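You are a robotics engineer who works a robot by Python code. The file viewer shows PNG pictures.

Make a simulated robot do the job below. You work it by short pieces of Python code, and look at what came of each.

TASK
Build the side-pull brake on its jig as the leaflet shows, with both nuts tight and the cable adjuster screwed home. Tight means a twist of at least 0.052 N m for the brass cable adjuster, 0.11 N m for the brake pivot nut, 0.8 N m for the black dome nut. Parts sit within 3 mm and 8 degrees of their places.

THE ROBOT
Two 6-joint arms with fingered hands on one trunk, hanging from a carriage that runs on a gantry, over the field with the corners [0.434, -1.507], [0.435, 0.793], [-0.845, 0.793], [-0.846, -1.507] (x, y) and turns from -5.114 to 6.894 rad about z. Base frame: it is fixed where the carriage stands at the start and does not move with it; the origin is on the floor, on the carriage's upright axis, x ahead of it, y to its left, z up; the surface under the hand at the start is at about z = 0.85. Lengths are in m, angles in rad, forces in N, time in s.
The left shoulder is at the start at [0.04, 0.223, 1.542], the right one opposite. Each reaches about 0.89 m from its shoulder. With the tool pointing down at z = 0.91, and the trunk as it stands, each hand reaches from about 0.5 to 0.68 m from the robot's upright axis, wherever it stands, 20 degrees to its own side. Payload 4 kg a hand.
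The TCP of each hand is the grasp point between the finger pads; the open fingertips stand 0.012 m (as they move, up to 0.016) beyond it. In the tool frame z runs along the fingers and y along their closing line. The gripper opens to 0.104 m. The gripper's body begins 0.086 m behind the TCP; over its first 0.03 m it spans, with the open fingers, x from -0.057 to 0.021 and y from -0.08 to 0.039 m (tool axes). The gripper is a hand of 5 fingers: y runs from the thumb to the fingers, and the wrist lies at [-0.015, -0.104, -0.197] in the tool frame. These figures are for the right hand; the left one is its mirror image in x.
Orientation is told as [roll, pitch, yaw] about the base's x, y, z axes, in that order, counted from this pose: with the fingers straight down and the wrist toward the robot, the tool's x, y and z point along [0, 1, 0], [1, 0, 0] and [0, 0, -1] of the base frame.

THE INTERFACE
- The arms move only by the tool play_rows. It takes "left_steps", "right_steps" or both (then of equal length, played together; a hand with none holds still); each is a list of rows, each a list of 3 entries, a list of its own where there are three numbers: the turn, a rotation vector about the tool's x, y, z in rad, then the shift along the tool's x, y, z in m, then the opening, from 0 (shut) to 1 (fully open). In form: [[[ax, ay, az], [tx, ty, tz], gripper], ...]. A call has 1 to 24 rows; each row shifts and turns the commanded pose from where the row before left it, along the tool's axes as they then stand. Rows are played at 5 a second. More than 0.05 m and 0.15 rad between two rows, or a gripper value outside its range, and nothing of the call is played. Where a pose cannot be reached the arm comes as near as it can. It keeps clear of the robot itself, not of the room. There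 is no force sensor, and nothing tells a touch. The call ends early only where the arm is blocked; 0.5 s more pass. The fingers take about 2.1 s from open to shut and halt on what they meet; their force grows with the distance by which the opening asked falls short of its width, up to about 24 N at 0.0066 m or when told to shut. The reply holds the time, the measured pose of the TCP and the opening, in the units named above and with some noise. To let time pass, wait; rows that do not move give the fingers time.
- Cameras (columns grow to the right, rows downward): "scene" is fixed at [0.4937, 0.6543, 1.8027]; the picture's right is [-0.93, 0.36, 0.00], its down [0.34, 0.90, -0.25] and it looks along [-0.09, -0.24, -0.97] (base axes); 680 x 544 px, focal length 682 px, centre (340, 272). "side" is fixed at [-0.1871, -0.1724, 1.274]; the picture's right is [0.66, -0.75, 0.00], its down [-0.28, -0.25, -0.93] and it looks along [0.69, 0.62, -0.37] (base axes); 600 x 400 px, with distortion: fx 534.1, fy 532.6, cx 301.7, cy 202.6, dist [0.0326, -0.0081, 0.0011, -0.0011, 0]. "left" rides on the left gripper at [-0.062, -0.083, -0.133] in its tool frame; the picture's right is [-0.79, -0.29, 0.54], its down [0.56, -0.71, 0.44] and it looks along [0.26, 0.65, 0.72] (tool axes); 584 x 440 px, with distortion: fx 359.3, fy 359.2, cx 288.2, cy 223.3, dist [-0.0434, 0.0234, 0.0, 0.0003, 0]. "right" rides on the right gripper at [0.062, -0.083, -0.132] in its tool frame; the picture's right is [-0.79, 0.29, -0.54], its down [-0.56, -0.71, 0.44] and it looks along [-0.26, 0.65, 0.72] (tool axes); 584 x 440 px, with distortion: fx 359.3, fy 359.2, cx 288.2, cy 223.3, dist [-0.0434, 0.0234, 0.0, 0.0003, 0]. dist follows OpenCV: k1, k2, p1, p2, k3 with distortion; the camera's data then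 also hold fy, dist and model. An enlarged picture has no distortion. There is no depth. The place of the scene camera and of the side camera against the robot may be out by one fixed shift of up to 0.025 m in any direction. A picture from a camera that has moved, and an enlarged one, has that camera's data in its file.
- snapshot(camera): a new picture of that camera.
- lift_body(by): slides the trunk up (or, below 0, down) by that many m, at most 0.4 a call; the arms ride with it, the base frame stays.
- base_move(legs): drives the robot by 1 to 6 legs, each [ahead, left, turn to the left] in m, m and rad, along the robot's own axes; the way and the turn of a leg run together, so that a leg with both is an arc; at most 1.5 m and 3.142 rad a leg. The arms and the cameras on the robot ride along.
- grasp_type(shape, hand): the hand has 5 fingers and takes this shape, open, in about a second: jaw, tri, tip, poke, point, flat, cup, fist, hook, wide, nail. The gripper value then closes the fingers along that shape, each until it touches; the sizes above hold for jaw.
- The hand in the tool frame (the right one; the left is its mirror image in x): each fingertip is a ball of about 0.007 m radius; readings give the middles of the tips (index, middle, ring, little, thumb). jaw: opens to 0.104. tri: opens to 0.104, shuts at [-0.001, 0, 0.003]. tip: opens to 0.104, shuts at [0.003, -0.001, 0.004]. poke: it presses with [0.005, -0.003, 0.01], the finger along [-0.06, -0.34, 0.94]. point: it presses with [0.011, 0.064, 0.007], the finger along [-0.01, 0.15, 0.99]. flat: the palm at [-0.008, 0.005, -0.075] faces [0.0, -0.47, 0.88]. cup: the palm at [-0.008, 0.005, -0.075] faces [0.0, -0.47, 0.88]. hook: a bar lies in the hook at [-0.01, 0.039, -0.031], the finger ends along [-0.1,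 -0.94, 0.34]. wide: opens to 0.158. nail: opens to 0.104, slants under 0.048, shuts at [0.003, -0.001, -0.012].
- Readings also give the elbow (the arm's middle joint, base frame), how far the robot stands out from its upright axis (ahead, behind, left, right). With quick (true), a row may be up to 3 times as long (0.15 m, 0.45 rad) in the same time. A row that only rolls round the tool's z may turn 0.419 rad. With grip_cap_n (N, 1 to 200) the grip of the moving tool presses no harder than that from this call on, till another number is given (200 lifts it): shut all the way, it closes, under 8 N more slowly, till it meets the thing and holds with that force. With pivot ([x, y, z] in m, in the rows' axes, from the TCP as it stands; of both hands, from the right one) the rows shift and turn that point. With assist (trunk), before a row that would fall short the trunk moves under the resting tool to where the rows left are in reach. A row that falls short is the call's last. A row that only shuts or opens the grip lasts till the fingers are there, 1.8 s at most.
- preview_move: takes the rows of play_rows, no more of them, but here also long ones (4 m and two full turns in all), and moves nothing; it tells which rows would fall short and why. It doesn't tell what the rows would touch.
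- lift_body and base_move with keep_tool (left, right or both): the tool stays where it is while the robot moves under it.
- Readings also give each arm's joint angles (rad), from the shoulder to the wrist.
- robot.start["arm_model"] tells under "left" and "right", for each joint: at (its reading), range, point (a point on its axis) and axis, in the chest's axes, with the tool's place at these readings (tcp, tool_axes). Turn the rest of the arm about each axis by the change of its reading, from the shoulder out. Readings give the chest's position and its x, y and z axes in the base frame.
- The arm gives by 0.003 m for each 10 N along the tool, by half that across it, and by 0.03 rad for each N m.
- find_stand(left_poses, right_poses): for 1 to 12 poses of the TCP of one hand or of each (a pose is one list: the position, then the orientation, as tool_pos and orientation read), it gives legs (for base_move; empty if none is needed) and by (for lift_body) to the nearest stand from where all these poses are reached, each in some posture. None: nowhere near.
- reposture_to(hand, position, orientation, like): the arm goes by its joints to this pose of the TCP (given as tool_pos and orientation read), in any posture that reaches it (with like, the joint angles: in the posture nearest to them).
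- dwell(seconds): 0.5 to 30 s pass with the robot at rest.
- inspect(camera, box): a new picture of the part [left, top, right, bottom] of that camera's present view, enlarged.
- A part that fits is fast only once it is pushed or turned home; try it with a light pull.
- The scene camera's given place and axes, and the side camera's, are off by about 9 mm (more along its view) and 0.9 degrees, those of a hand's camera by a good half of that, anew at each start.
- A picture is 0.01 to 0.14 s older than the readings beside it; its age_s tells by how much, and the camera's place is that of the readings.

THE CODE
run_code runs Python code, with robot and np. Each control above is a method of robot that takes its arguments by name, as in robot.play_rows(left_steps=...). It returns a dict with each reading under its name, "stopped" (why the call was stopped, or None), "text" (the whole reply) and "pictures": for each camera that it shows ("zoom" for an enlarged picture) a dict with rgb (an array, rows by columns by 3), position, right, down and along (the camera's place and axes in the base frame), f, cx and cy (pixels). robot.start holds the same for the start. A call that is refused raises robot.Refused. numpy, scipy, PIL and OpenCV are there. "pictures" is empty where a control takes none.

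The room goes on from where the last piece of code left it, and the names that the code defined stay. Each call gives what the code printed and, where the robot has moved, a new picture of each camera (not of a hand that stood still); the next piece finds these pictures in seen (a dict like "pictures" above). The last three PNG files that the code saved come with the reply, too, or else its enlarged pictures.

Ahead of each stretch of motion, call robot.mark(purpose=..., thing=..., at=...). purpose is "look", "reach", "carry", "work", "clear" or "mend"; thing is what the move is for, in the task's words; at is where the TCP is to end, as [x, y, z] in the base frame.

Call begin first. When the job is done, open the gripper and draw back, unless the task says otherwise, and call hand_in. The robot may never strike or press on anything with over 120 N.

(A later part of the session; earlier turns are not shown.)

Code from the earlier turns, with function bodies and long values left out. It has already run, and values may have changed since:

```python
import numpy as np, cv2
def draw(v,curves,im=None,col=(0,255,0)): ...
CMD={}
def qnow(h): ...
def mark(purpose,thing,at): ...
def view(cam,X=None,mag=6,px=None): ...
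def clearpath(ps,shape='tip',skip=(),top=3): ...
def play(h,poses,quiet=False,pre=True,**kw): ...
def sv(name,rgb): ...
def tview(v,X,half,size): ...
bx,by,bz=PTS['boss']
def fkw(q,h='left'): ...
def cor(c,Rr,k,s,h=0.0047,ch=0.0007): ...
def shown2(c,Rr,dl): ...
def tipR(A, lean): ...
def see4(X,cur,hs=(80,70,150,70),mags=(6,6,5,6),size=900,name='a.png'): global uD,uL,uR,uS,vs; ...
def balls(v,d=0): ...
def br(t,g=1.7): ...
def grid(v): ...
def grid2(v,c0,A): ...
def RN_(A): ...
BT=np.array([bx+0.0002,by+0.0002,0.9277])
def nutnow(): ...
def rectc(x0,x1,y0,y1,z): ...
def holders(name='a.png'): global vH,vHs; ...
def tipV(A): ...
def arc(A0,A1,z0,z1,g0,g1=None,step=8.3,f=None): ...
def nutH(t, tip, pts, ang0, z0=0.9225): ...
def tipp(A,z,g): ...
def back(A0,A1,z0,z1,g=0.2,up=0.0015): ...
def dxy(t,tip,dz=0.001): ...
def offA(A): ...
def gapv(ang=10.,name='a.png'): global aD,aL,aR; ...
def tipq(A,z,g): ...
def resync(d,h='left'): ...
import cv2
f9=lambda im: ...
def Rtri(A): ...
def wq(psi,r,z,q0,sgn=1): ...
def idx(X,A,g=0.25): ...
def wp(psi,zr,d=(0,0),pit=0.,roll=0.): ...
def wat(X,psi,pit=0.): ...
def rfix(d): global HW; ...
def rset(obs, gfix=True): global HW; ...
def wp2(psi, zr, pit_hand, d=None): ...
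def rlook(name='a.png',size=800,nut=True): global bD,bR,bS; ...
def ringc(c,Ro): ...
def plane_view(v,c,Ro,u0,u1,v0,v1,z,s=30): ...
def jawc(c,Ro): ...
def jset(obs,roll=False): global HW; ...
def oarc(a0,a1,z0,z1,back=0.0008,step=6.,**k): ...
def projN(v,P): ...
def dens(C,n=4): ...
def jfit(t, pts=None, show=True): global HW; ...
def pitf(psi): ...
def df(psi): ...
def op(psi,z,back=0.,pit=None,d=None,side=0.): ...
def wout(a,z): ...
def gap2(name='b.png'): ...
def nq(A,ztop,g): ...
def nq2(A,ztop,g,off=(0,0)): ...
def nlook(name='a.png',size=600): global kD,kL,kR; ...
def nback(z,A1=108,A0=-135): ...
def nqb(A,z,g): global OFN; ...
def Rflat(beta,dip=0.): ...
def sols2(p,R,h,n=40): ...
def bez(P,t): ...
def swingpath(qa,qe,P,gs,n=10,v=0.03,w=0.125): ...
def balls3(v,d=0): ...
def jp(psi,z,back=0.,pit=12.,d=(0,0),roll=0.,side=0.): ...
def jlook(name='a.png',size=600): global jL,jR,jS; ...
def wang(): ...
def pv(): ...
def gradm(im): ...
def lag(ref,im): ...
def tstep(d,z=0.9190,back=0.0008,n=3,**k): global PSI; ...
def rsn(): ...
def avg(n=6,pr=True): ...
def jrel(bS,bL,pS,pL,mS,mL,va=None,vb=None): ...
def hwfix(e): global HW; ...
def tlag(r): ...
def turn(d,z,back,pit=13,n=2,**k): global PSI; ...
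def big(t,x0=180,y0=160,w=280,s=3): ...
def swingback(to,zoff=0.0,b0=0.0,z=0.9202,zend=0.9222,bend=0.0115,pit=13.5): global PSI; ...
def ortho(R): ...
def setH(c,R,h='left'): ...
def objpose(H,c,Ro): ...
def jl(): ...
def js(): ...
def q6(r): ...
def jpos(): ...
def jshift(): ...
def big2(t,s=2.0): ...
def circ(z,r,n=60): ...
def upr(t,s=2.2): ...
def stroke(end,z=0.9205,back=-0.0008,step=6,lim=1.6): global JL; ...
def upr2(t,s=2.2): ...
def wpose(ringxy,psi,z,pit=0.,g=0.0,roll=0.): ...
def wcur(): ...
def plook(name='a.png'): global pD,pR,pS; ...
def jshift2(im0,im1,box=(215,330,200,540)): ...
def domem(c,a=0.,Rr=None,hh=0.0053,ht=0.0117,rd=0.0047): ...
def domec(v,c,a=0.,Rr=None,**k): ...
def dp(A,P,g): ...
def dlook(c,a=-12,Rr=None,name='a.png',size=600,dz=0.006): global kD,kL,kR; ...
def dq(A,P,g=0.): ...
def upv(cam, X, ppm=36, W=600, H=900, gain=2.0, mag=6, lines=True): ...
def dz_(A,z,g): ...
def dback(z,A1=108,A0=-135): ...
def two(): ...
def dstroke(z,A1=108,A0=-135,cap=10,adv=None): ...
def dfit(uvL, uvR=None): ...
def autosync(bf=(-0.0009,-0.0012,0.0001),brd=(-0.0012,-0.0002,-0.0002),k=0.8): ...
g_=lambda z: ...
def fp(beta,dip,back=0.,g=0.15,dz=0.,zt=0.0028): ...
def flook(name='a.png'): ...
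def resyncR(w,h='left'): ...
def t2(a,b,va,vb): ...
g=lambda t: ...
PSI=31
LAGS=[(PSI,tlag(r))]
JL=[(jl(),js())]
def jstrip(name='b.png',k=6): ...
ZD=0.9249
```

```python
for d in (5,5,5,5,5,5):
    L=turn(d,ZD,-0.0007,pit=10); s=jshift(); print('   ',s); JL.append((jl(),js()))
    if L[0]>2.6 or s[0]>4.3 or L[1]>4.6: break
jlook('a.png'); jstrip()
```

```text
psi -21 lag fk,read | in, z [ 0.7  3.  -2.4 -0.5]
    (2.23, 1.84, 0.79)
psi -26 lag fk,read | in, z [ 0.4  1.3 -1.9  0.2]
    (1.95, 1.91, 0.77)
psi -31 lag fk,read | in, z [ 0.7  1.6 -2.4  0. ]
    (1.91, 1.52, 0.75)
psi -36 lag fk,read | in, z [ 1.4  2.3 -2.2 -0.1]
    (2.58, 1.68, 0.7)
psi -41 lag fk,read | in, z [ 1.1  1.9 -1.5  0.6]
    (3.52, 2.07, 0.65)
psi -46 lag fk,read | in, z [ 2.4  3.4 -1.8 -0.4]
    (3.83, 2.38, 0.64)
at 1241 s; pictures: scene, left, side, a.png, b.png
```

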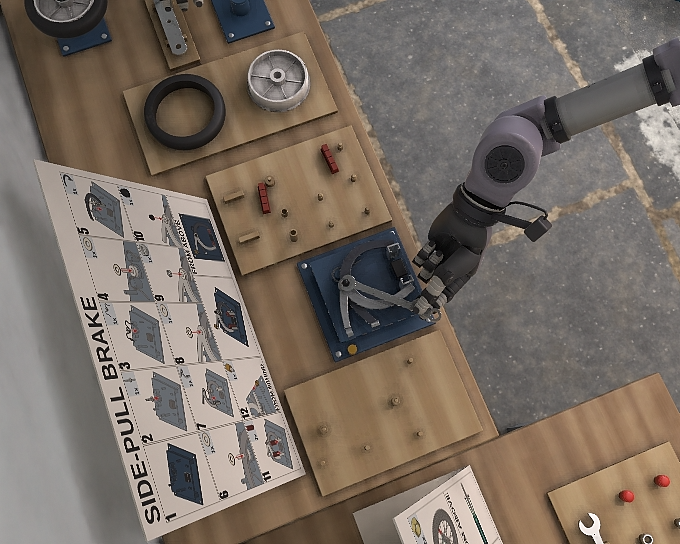

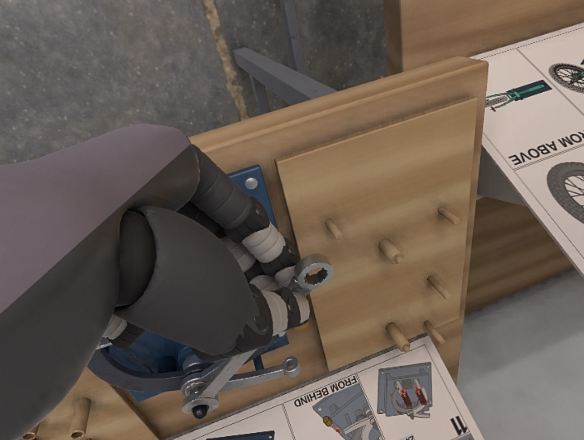

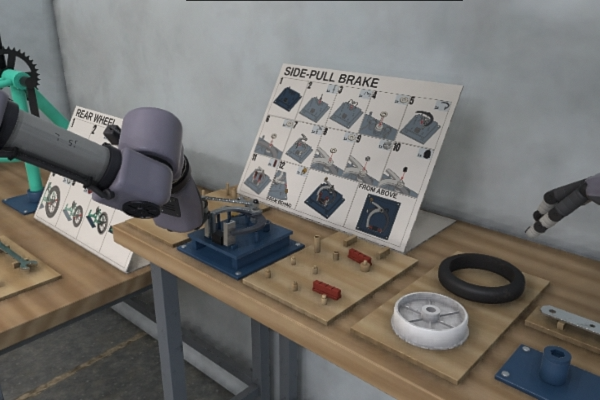

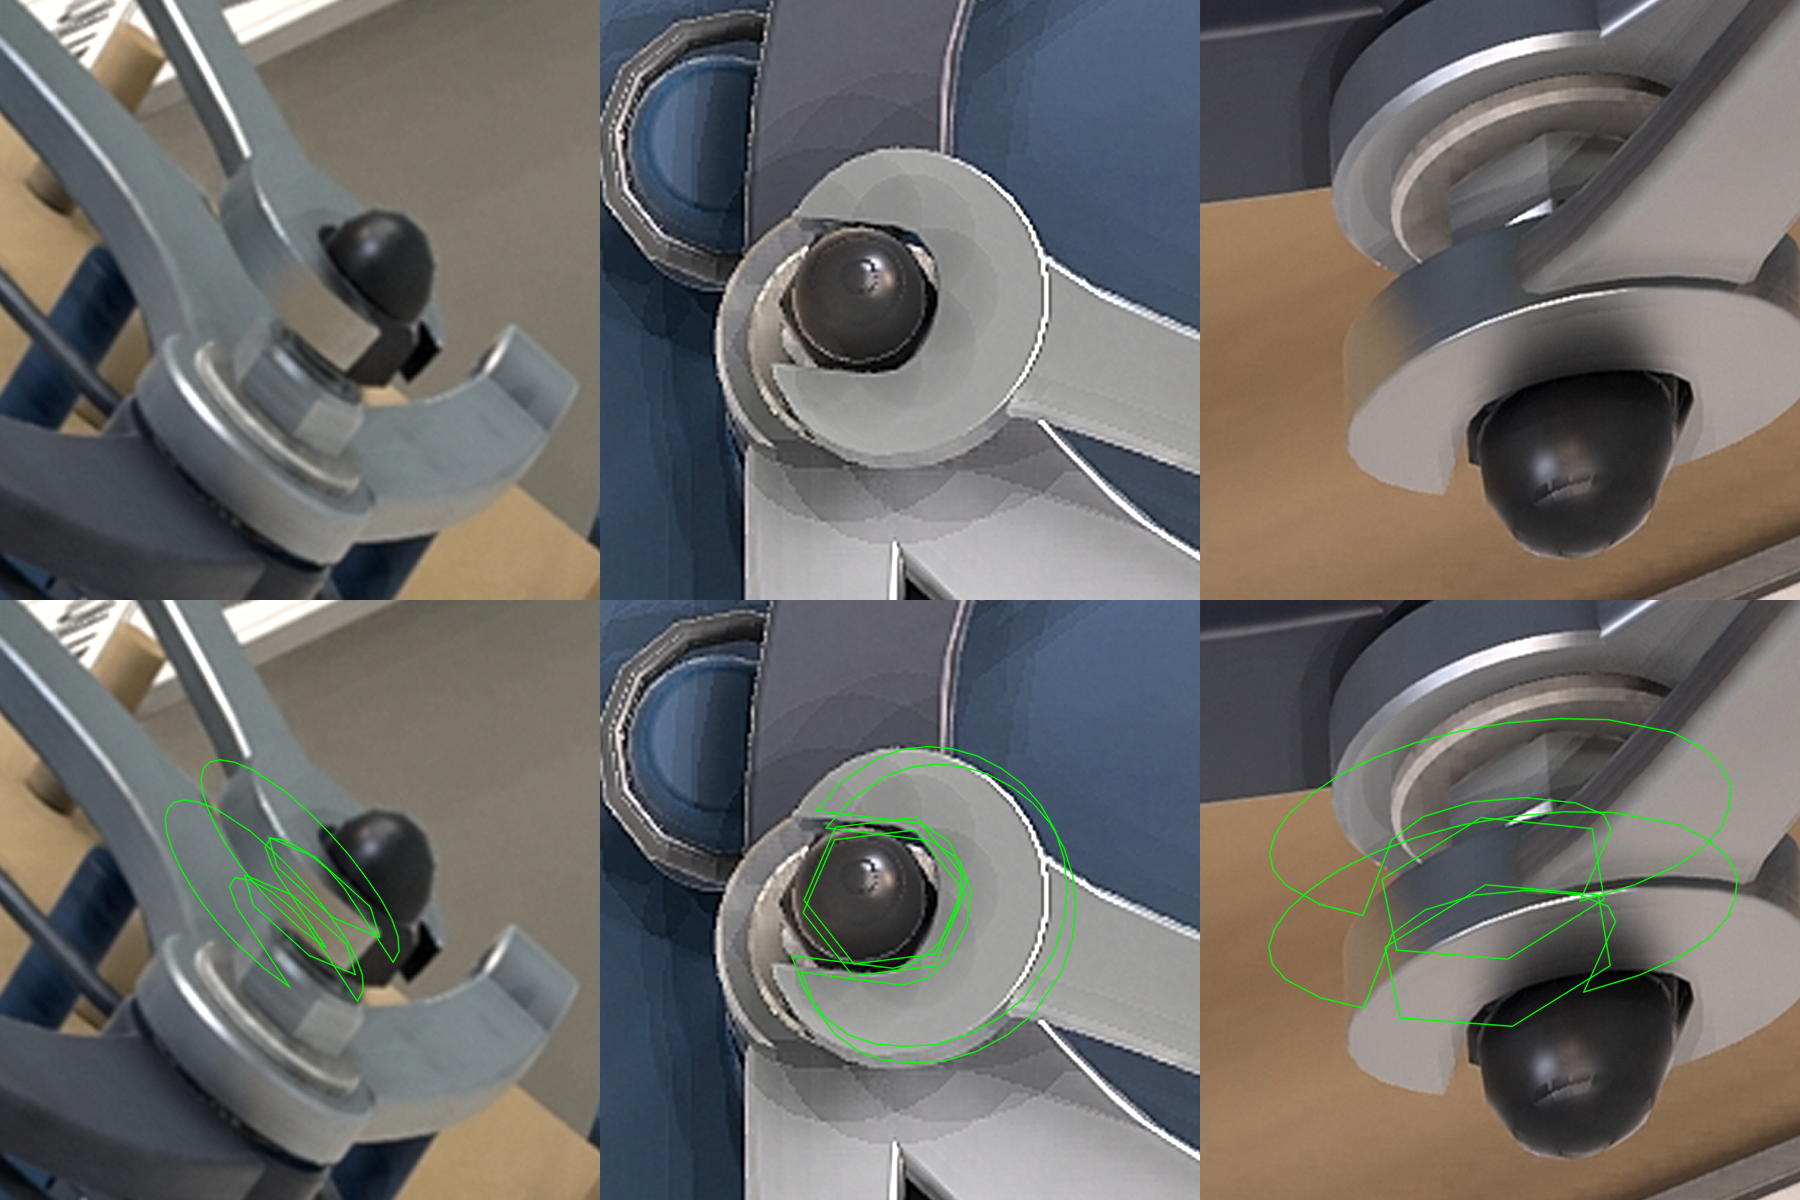

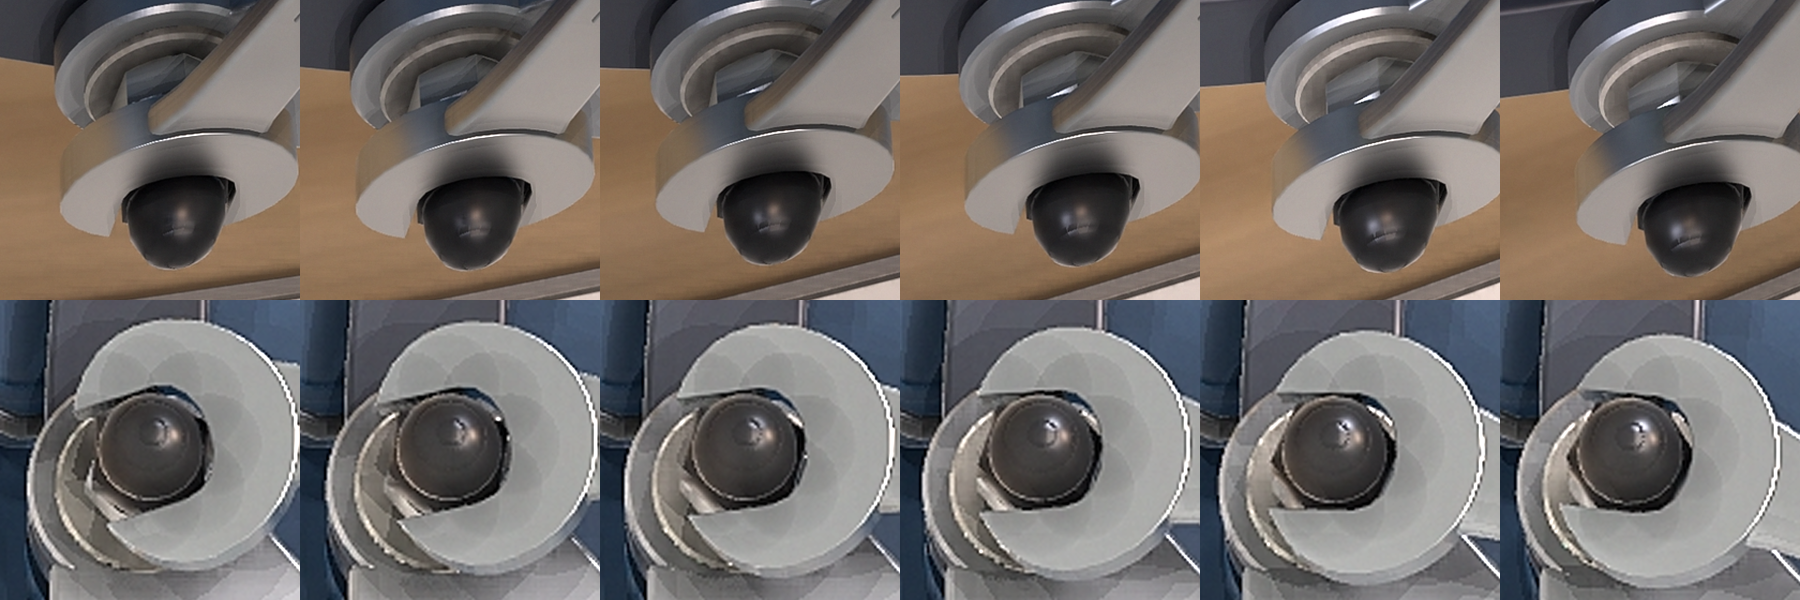

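```python
X=np.array([0.36,by,0.90])
vs=view('side',X,6); vr=view('right',np.array([0.385,by,0.905]),5)
cur=[rectc(bx-0.0856,bx-0.0696,by+s*0.022,by+s*0.0308,z) for s in (1,-1) for z in (0.8845,0.9215)]+[np.array([[BT[0],BT[1],0.88],[BT[0],BT[1],0.94]])]
sv('a.png',np.hstack([cv2.resize(draw(br(v,1.5),cur),(900,int(900*v['rgb'].shape[0]/v['rgb'].shape[1])))[:600] for v in (tview(vs,X,290,900),tview(vr,np.array([0.385,by,0.905]),220,900))]))
sv('b.png',np.hstack([draw(br(v,1.7),[]) for v in (tview(vs,np.array([0.37,by,0.905]),200,900),tview(vr,np.array([0.39,by,0.905]),170,900))]))
print(CMD['left'][0], (np.array(fkw(qnow('left'),'left')[0])-CMD['left'][0])*1e3)
```

```text
[0.3212 0.5345 0.9428] [-2.9723 -1.5827 -0.3806]
at 1241 s; pictures: a.png, b.png
```

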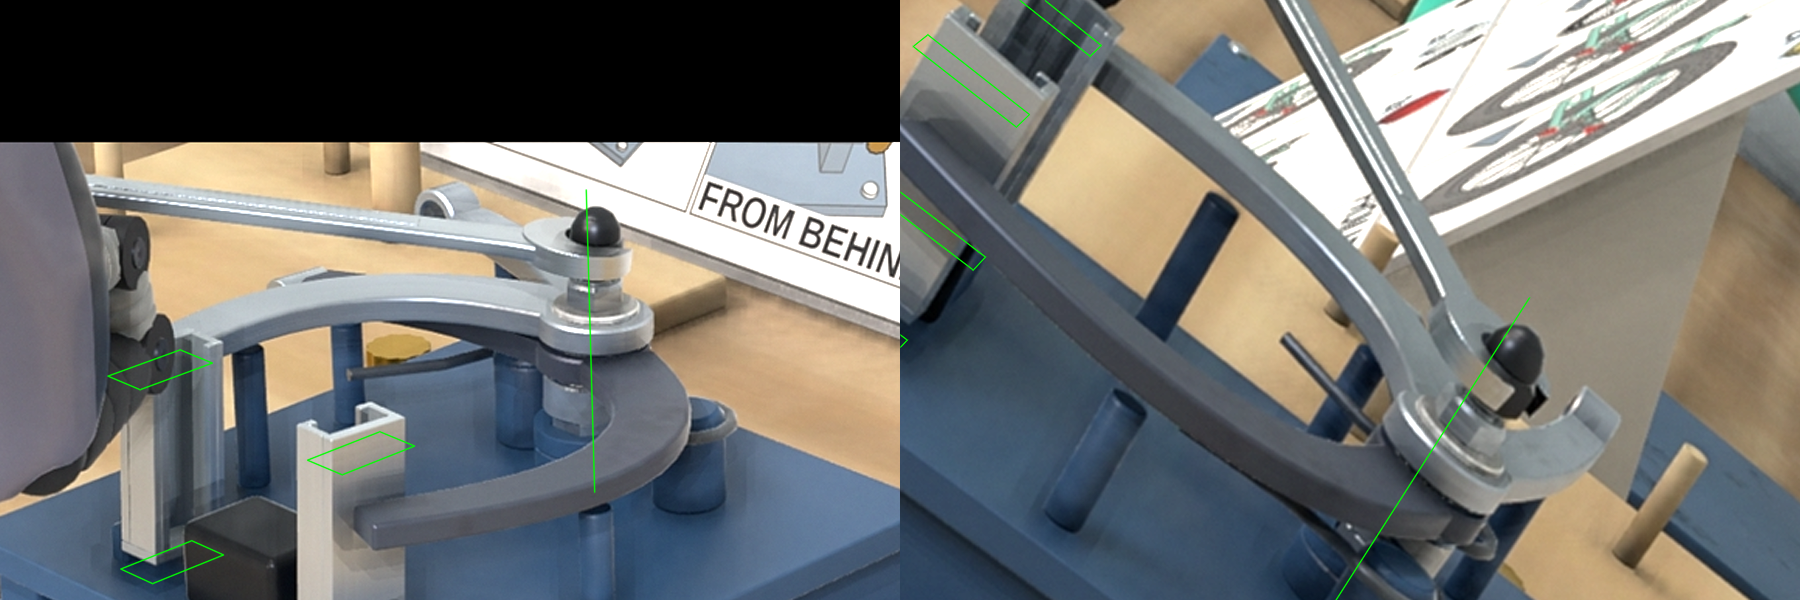

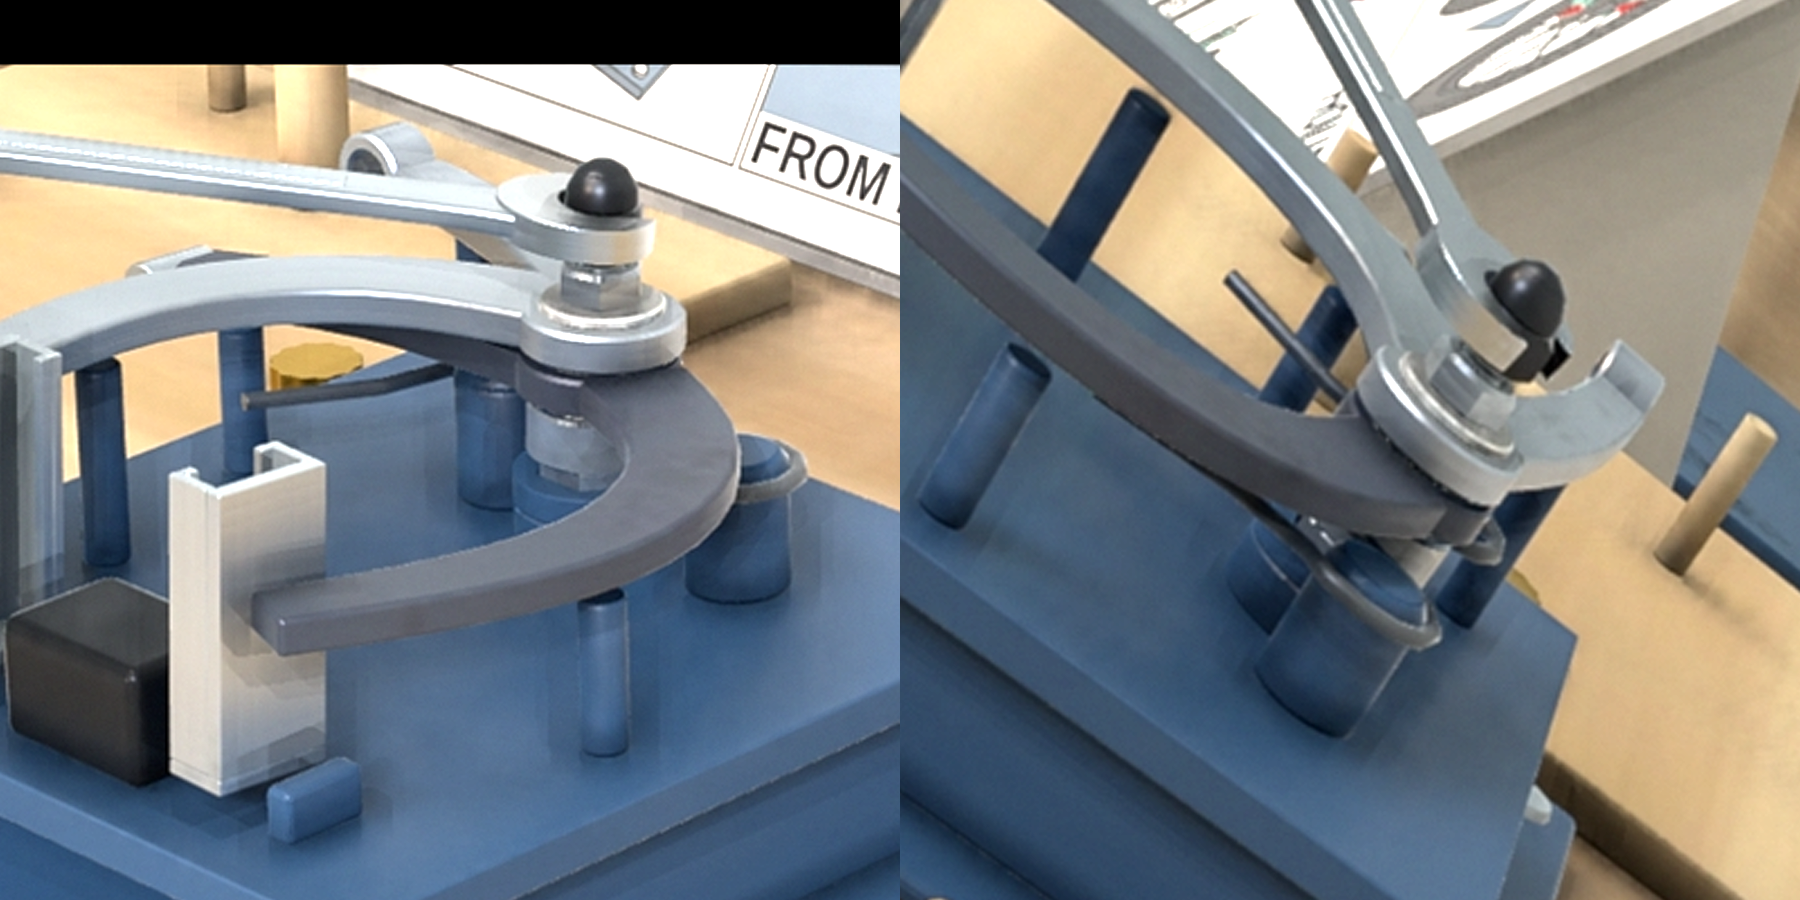

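```python
mark('mend','black dome nut (ease the wrench so the brake settles in its jig)',jp(PSI+5,ZD,back=0.001,pit=10)[0])
r=play('left',[jp(PSI+d,ZD,back=b,pit=10) for d,b in ((1,-0.0003),(2.5,0.0003),(4,0.0008),(5,0.001),(5,0.001))],True); PSI+=5
print(tlag(r), jshift()); JL.append((jl(),js()))
def jig(name='b.png'):
    X=np.array([0.36,by,0.90]); vs=view('side',X,6); vr=view('right',np.array([0.385,by,0.905]),5)
    cur=[rectc(bx-0.0856,bx-0.0696,by+s*0.022,by+s*0.0308,z) for s in (1,-1) for z in (0.8845,0.9215)]+[np.array([[BT[0],BT[1],0.88],[BT[0],BT[1],0.94]])]
    sv(name,np.hstack([draw(br(v,1.7),cur) for v in (tview(vs,np.array([0.36,by,0.905]),230,900),tview(vr,np.array([0.375,by,0.905]),230,900))]))
jlook('a.png'); jig()
```

```text
[ 0.9  3.6 -1.   1. ] (2.07, 0.7, 0.69)
at 1242 s; pictures: scene, left, side, a.png, b.png
```

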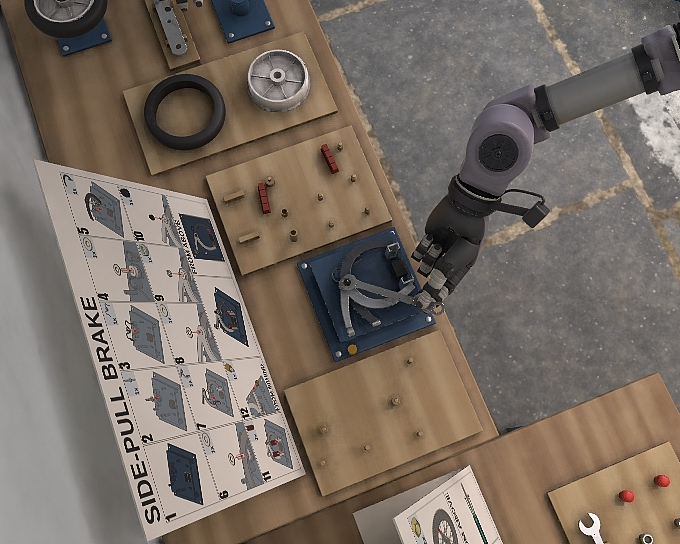

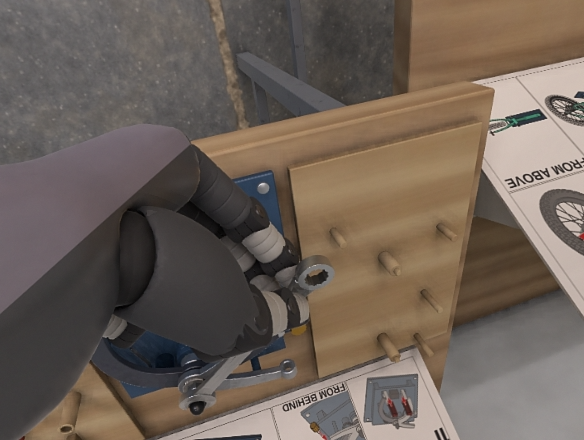

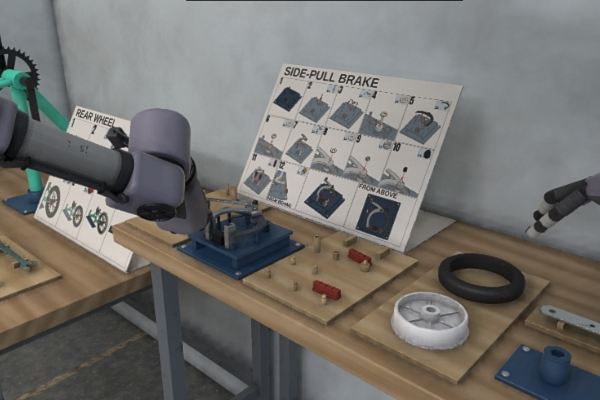

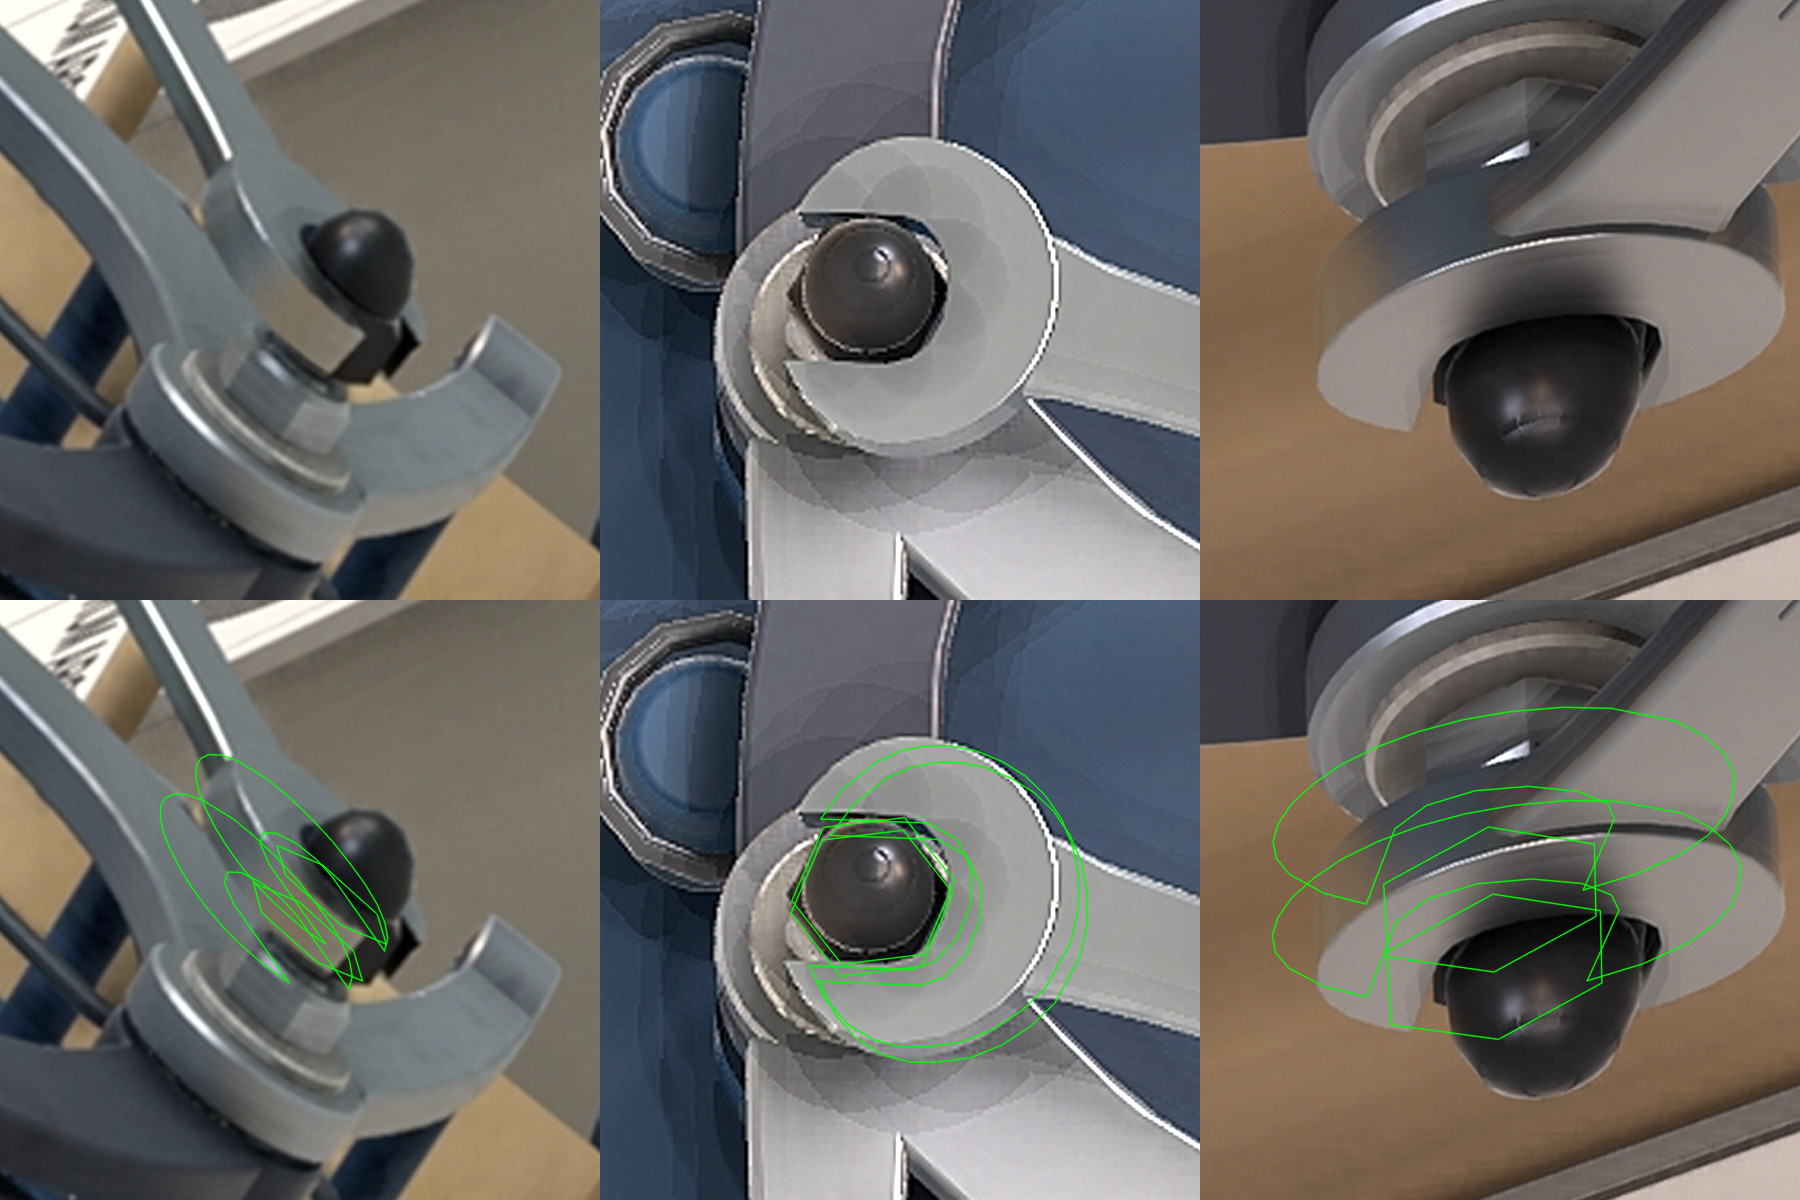

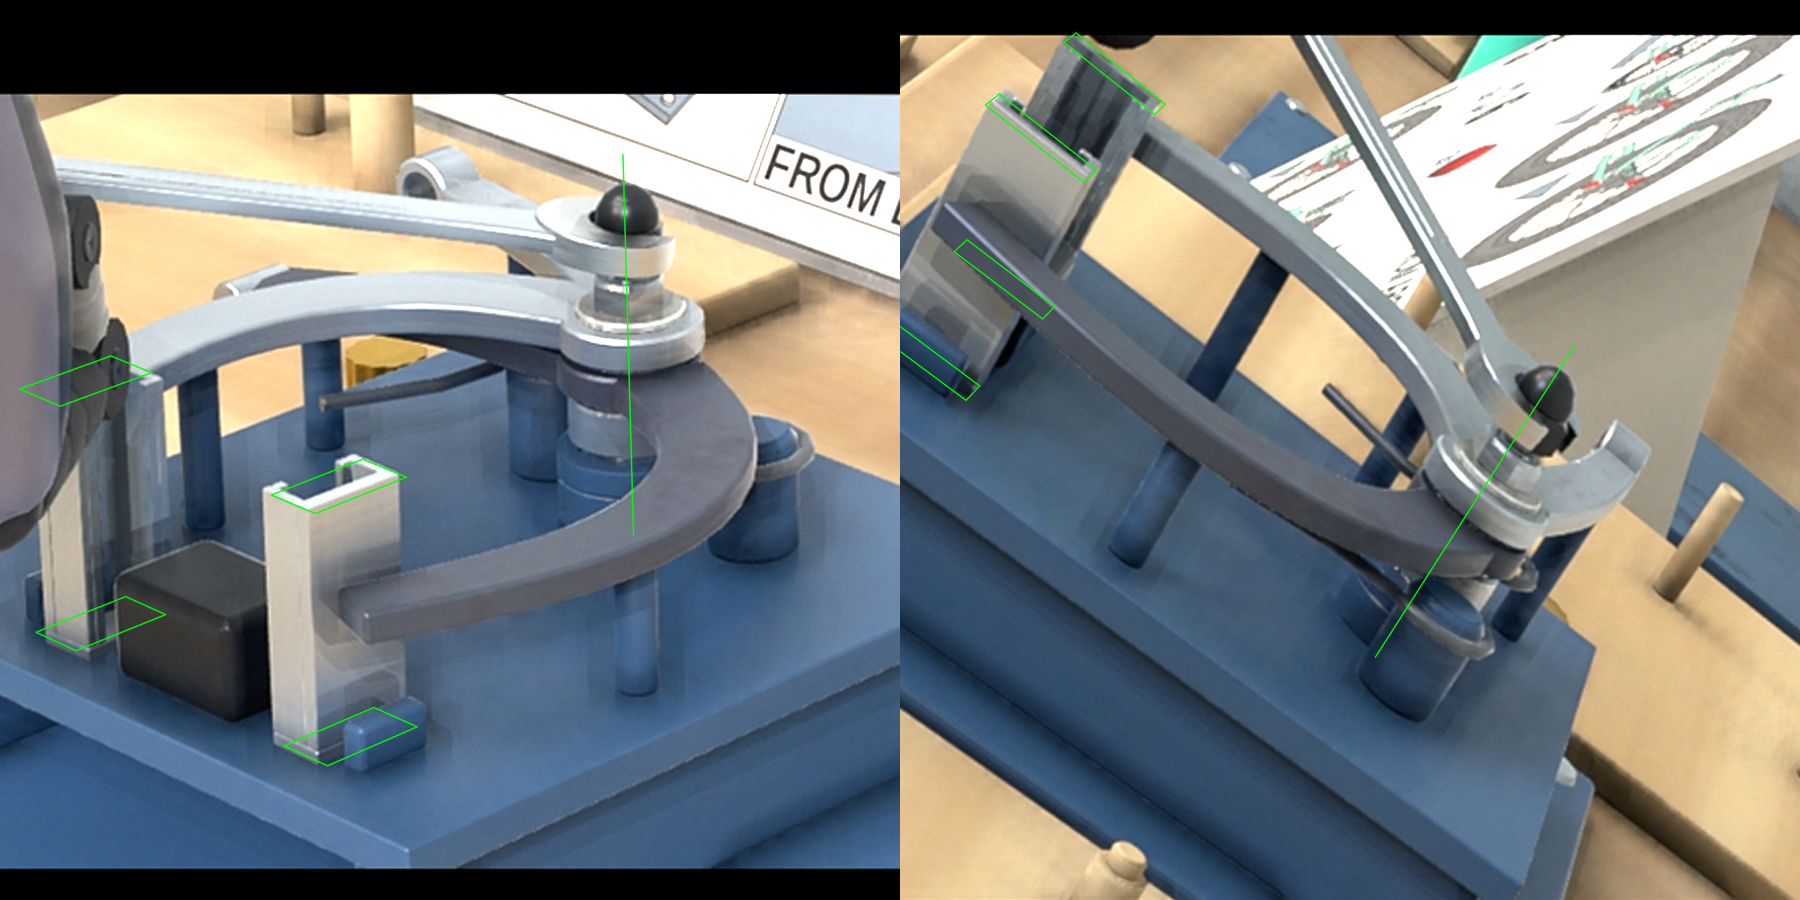

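```python
g=lambda im:(255*np.clip(im/255.*2.2,0,1)**0.6).astype(np.uint8)
ims=[g(b[1]['rgb']) for b in JL[-6:]]
sv('a.png',np.vstack([np.hstack(ims[:3]),np.hstack(ims[3:])]))
print([l[0] for l in LAGS][-5:])
```

```text
[-26, -31, -36, -41, -46]
at 1242 s; pictures: a.png
```

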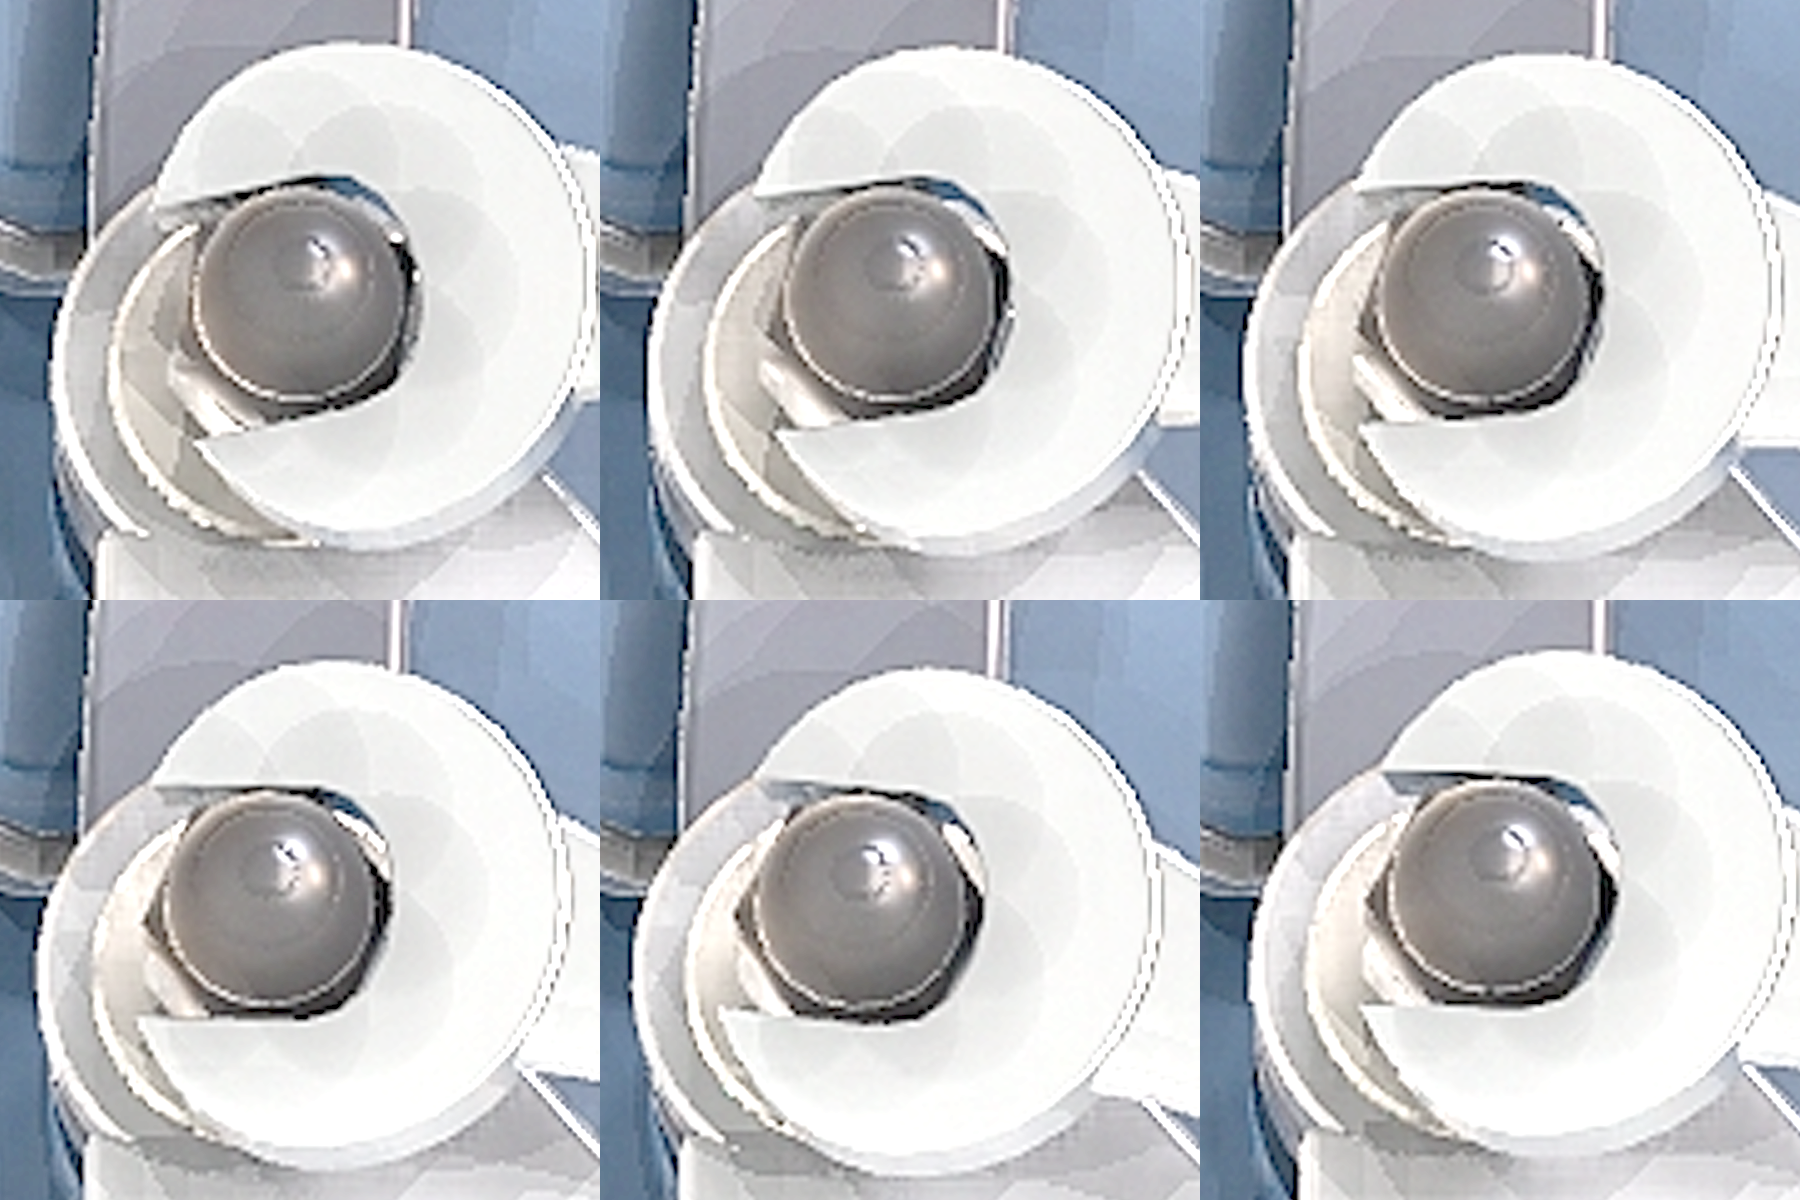

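```python
def swing2(to,z=0.9255,bend=0.009,pit=10,unw=6,b0=0.0005,z0=None):
    global PSI
    z0=ZD if z0 is None else z0
    ps=[jp(PSI+unw*f,z0+(z-z0)*k,back=b,pit=pit) for f,b,k in ((0.45,b0,0),(0.8,b0+0.001,0),(1,0.004,0.3),(1.1,0.008,0.7),(1.3,0.012,1))]
    a0=PSI+unw*1.3; n=int(abs(to-a0)/6.5)+2; tt=np.linspace(0,1,n+1)[1:]; tt=tt*tt*(3-2*tt)*0.5+0.5*tt
    k=lambda t:max(0,(t-0.8)/0.2)
    ps+=[jp(a0+(to-a0)*t,z+0.001*np.sin(np.pi*t),back=0.0135+(bend-0.0135)*k(t),pit=pit) for t in tt]
    ps+=[ps[-1]]
    cl=clearpath(ps,'tri',skip=('wrench','ring','dome','bolt')); 
    if cl[0][0]<2.5: raise RuntimeError(str(cl))
    r=play('left',ps); PSI=float(to); return r
mark('work','black dome nut (next wrench stroke)',jp(32,0.9255,back=0.01,pit=10)[0])
r=swing2(32,bend=0.0105,unw=8,b0=0.001); print(tlag(r))
jlook('a.png')
```

```text
left591 t 1245.7 cmd [0.301  0.397  0.9434] rpy [ -39.1   74.7 -113.8] w 0.0 | read-cmd [-1.3  0.2  0.3] fk-cmd [-0.3 -2.5  1.4] rot [4. 4. 2.] 
[-0.4 -0.8 -0.   0.5]
at 1246 s; pictures: scene, left, side, a.png
```

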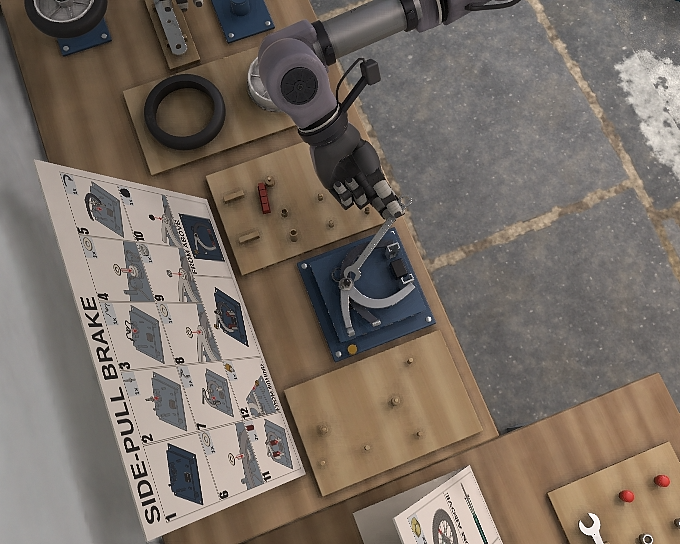

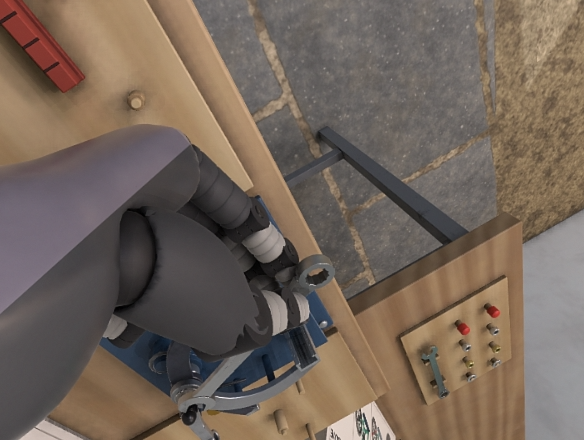

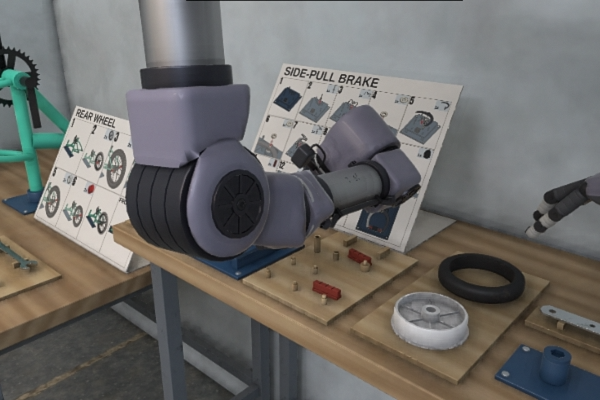

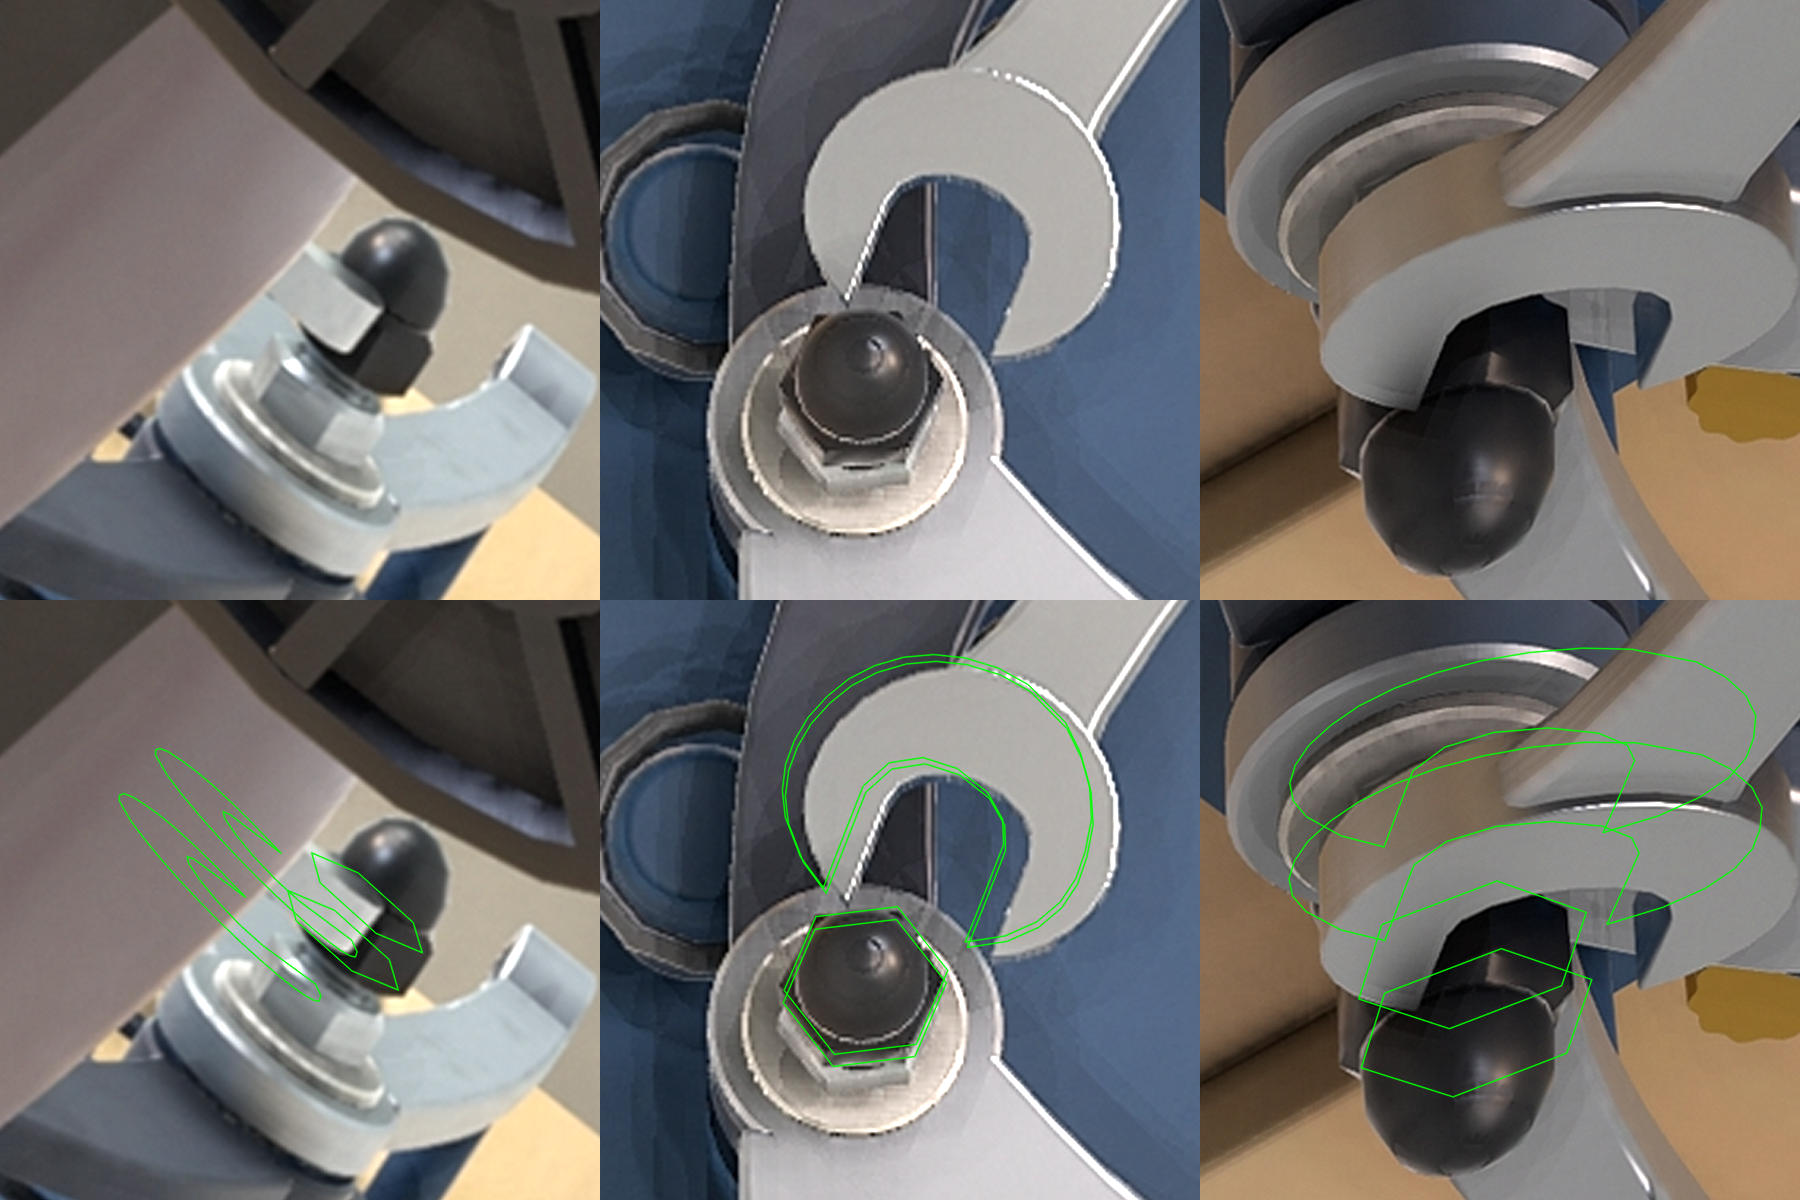

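```python
ims=[]; P_=[l[0] for l in LAGS]+[-41,99]
fr=JL+[(jl(),js())]
print(len(fr),len(P_))
sel=[0,2,4,6,8,10,13,16,19,21,23,25,26,27]
for i in sel:
    im=np.ascontiguousarray(cv2.resize(fr[i][1]['rgb'][200:560,100:460],(360,360))); im=(255*np.clip(im/255.*1.25,0,1)**1.1).astype(np.uint8); cv2.putText(im,str(P_[i]),(270,25),0,0.8,(255,0,0),2); ims.append(im)
ims.append(np.zeros_like(ims[0]))
sv('a.png',np.vstack([np.hstack(ims[i:i+5]) for i in (0,5,10)]))
X=np.array([BT[0],BT[1],0.905]); sv('b.png',np.hstack([draw(br(tview(view(cm,X,6),X,h_,900),1.8),[]) for cm,h_ in (('right',170),('left',260))]))
```

```text
28 28
at 1246 s; pictures: a.png, b.png
```

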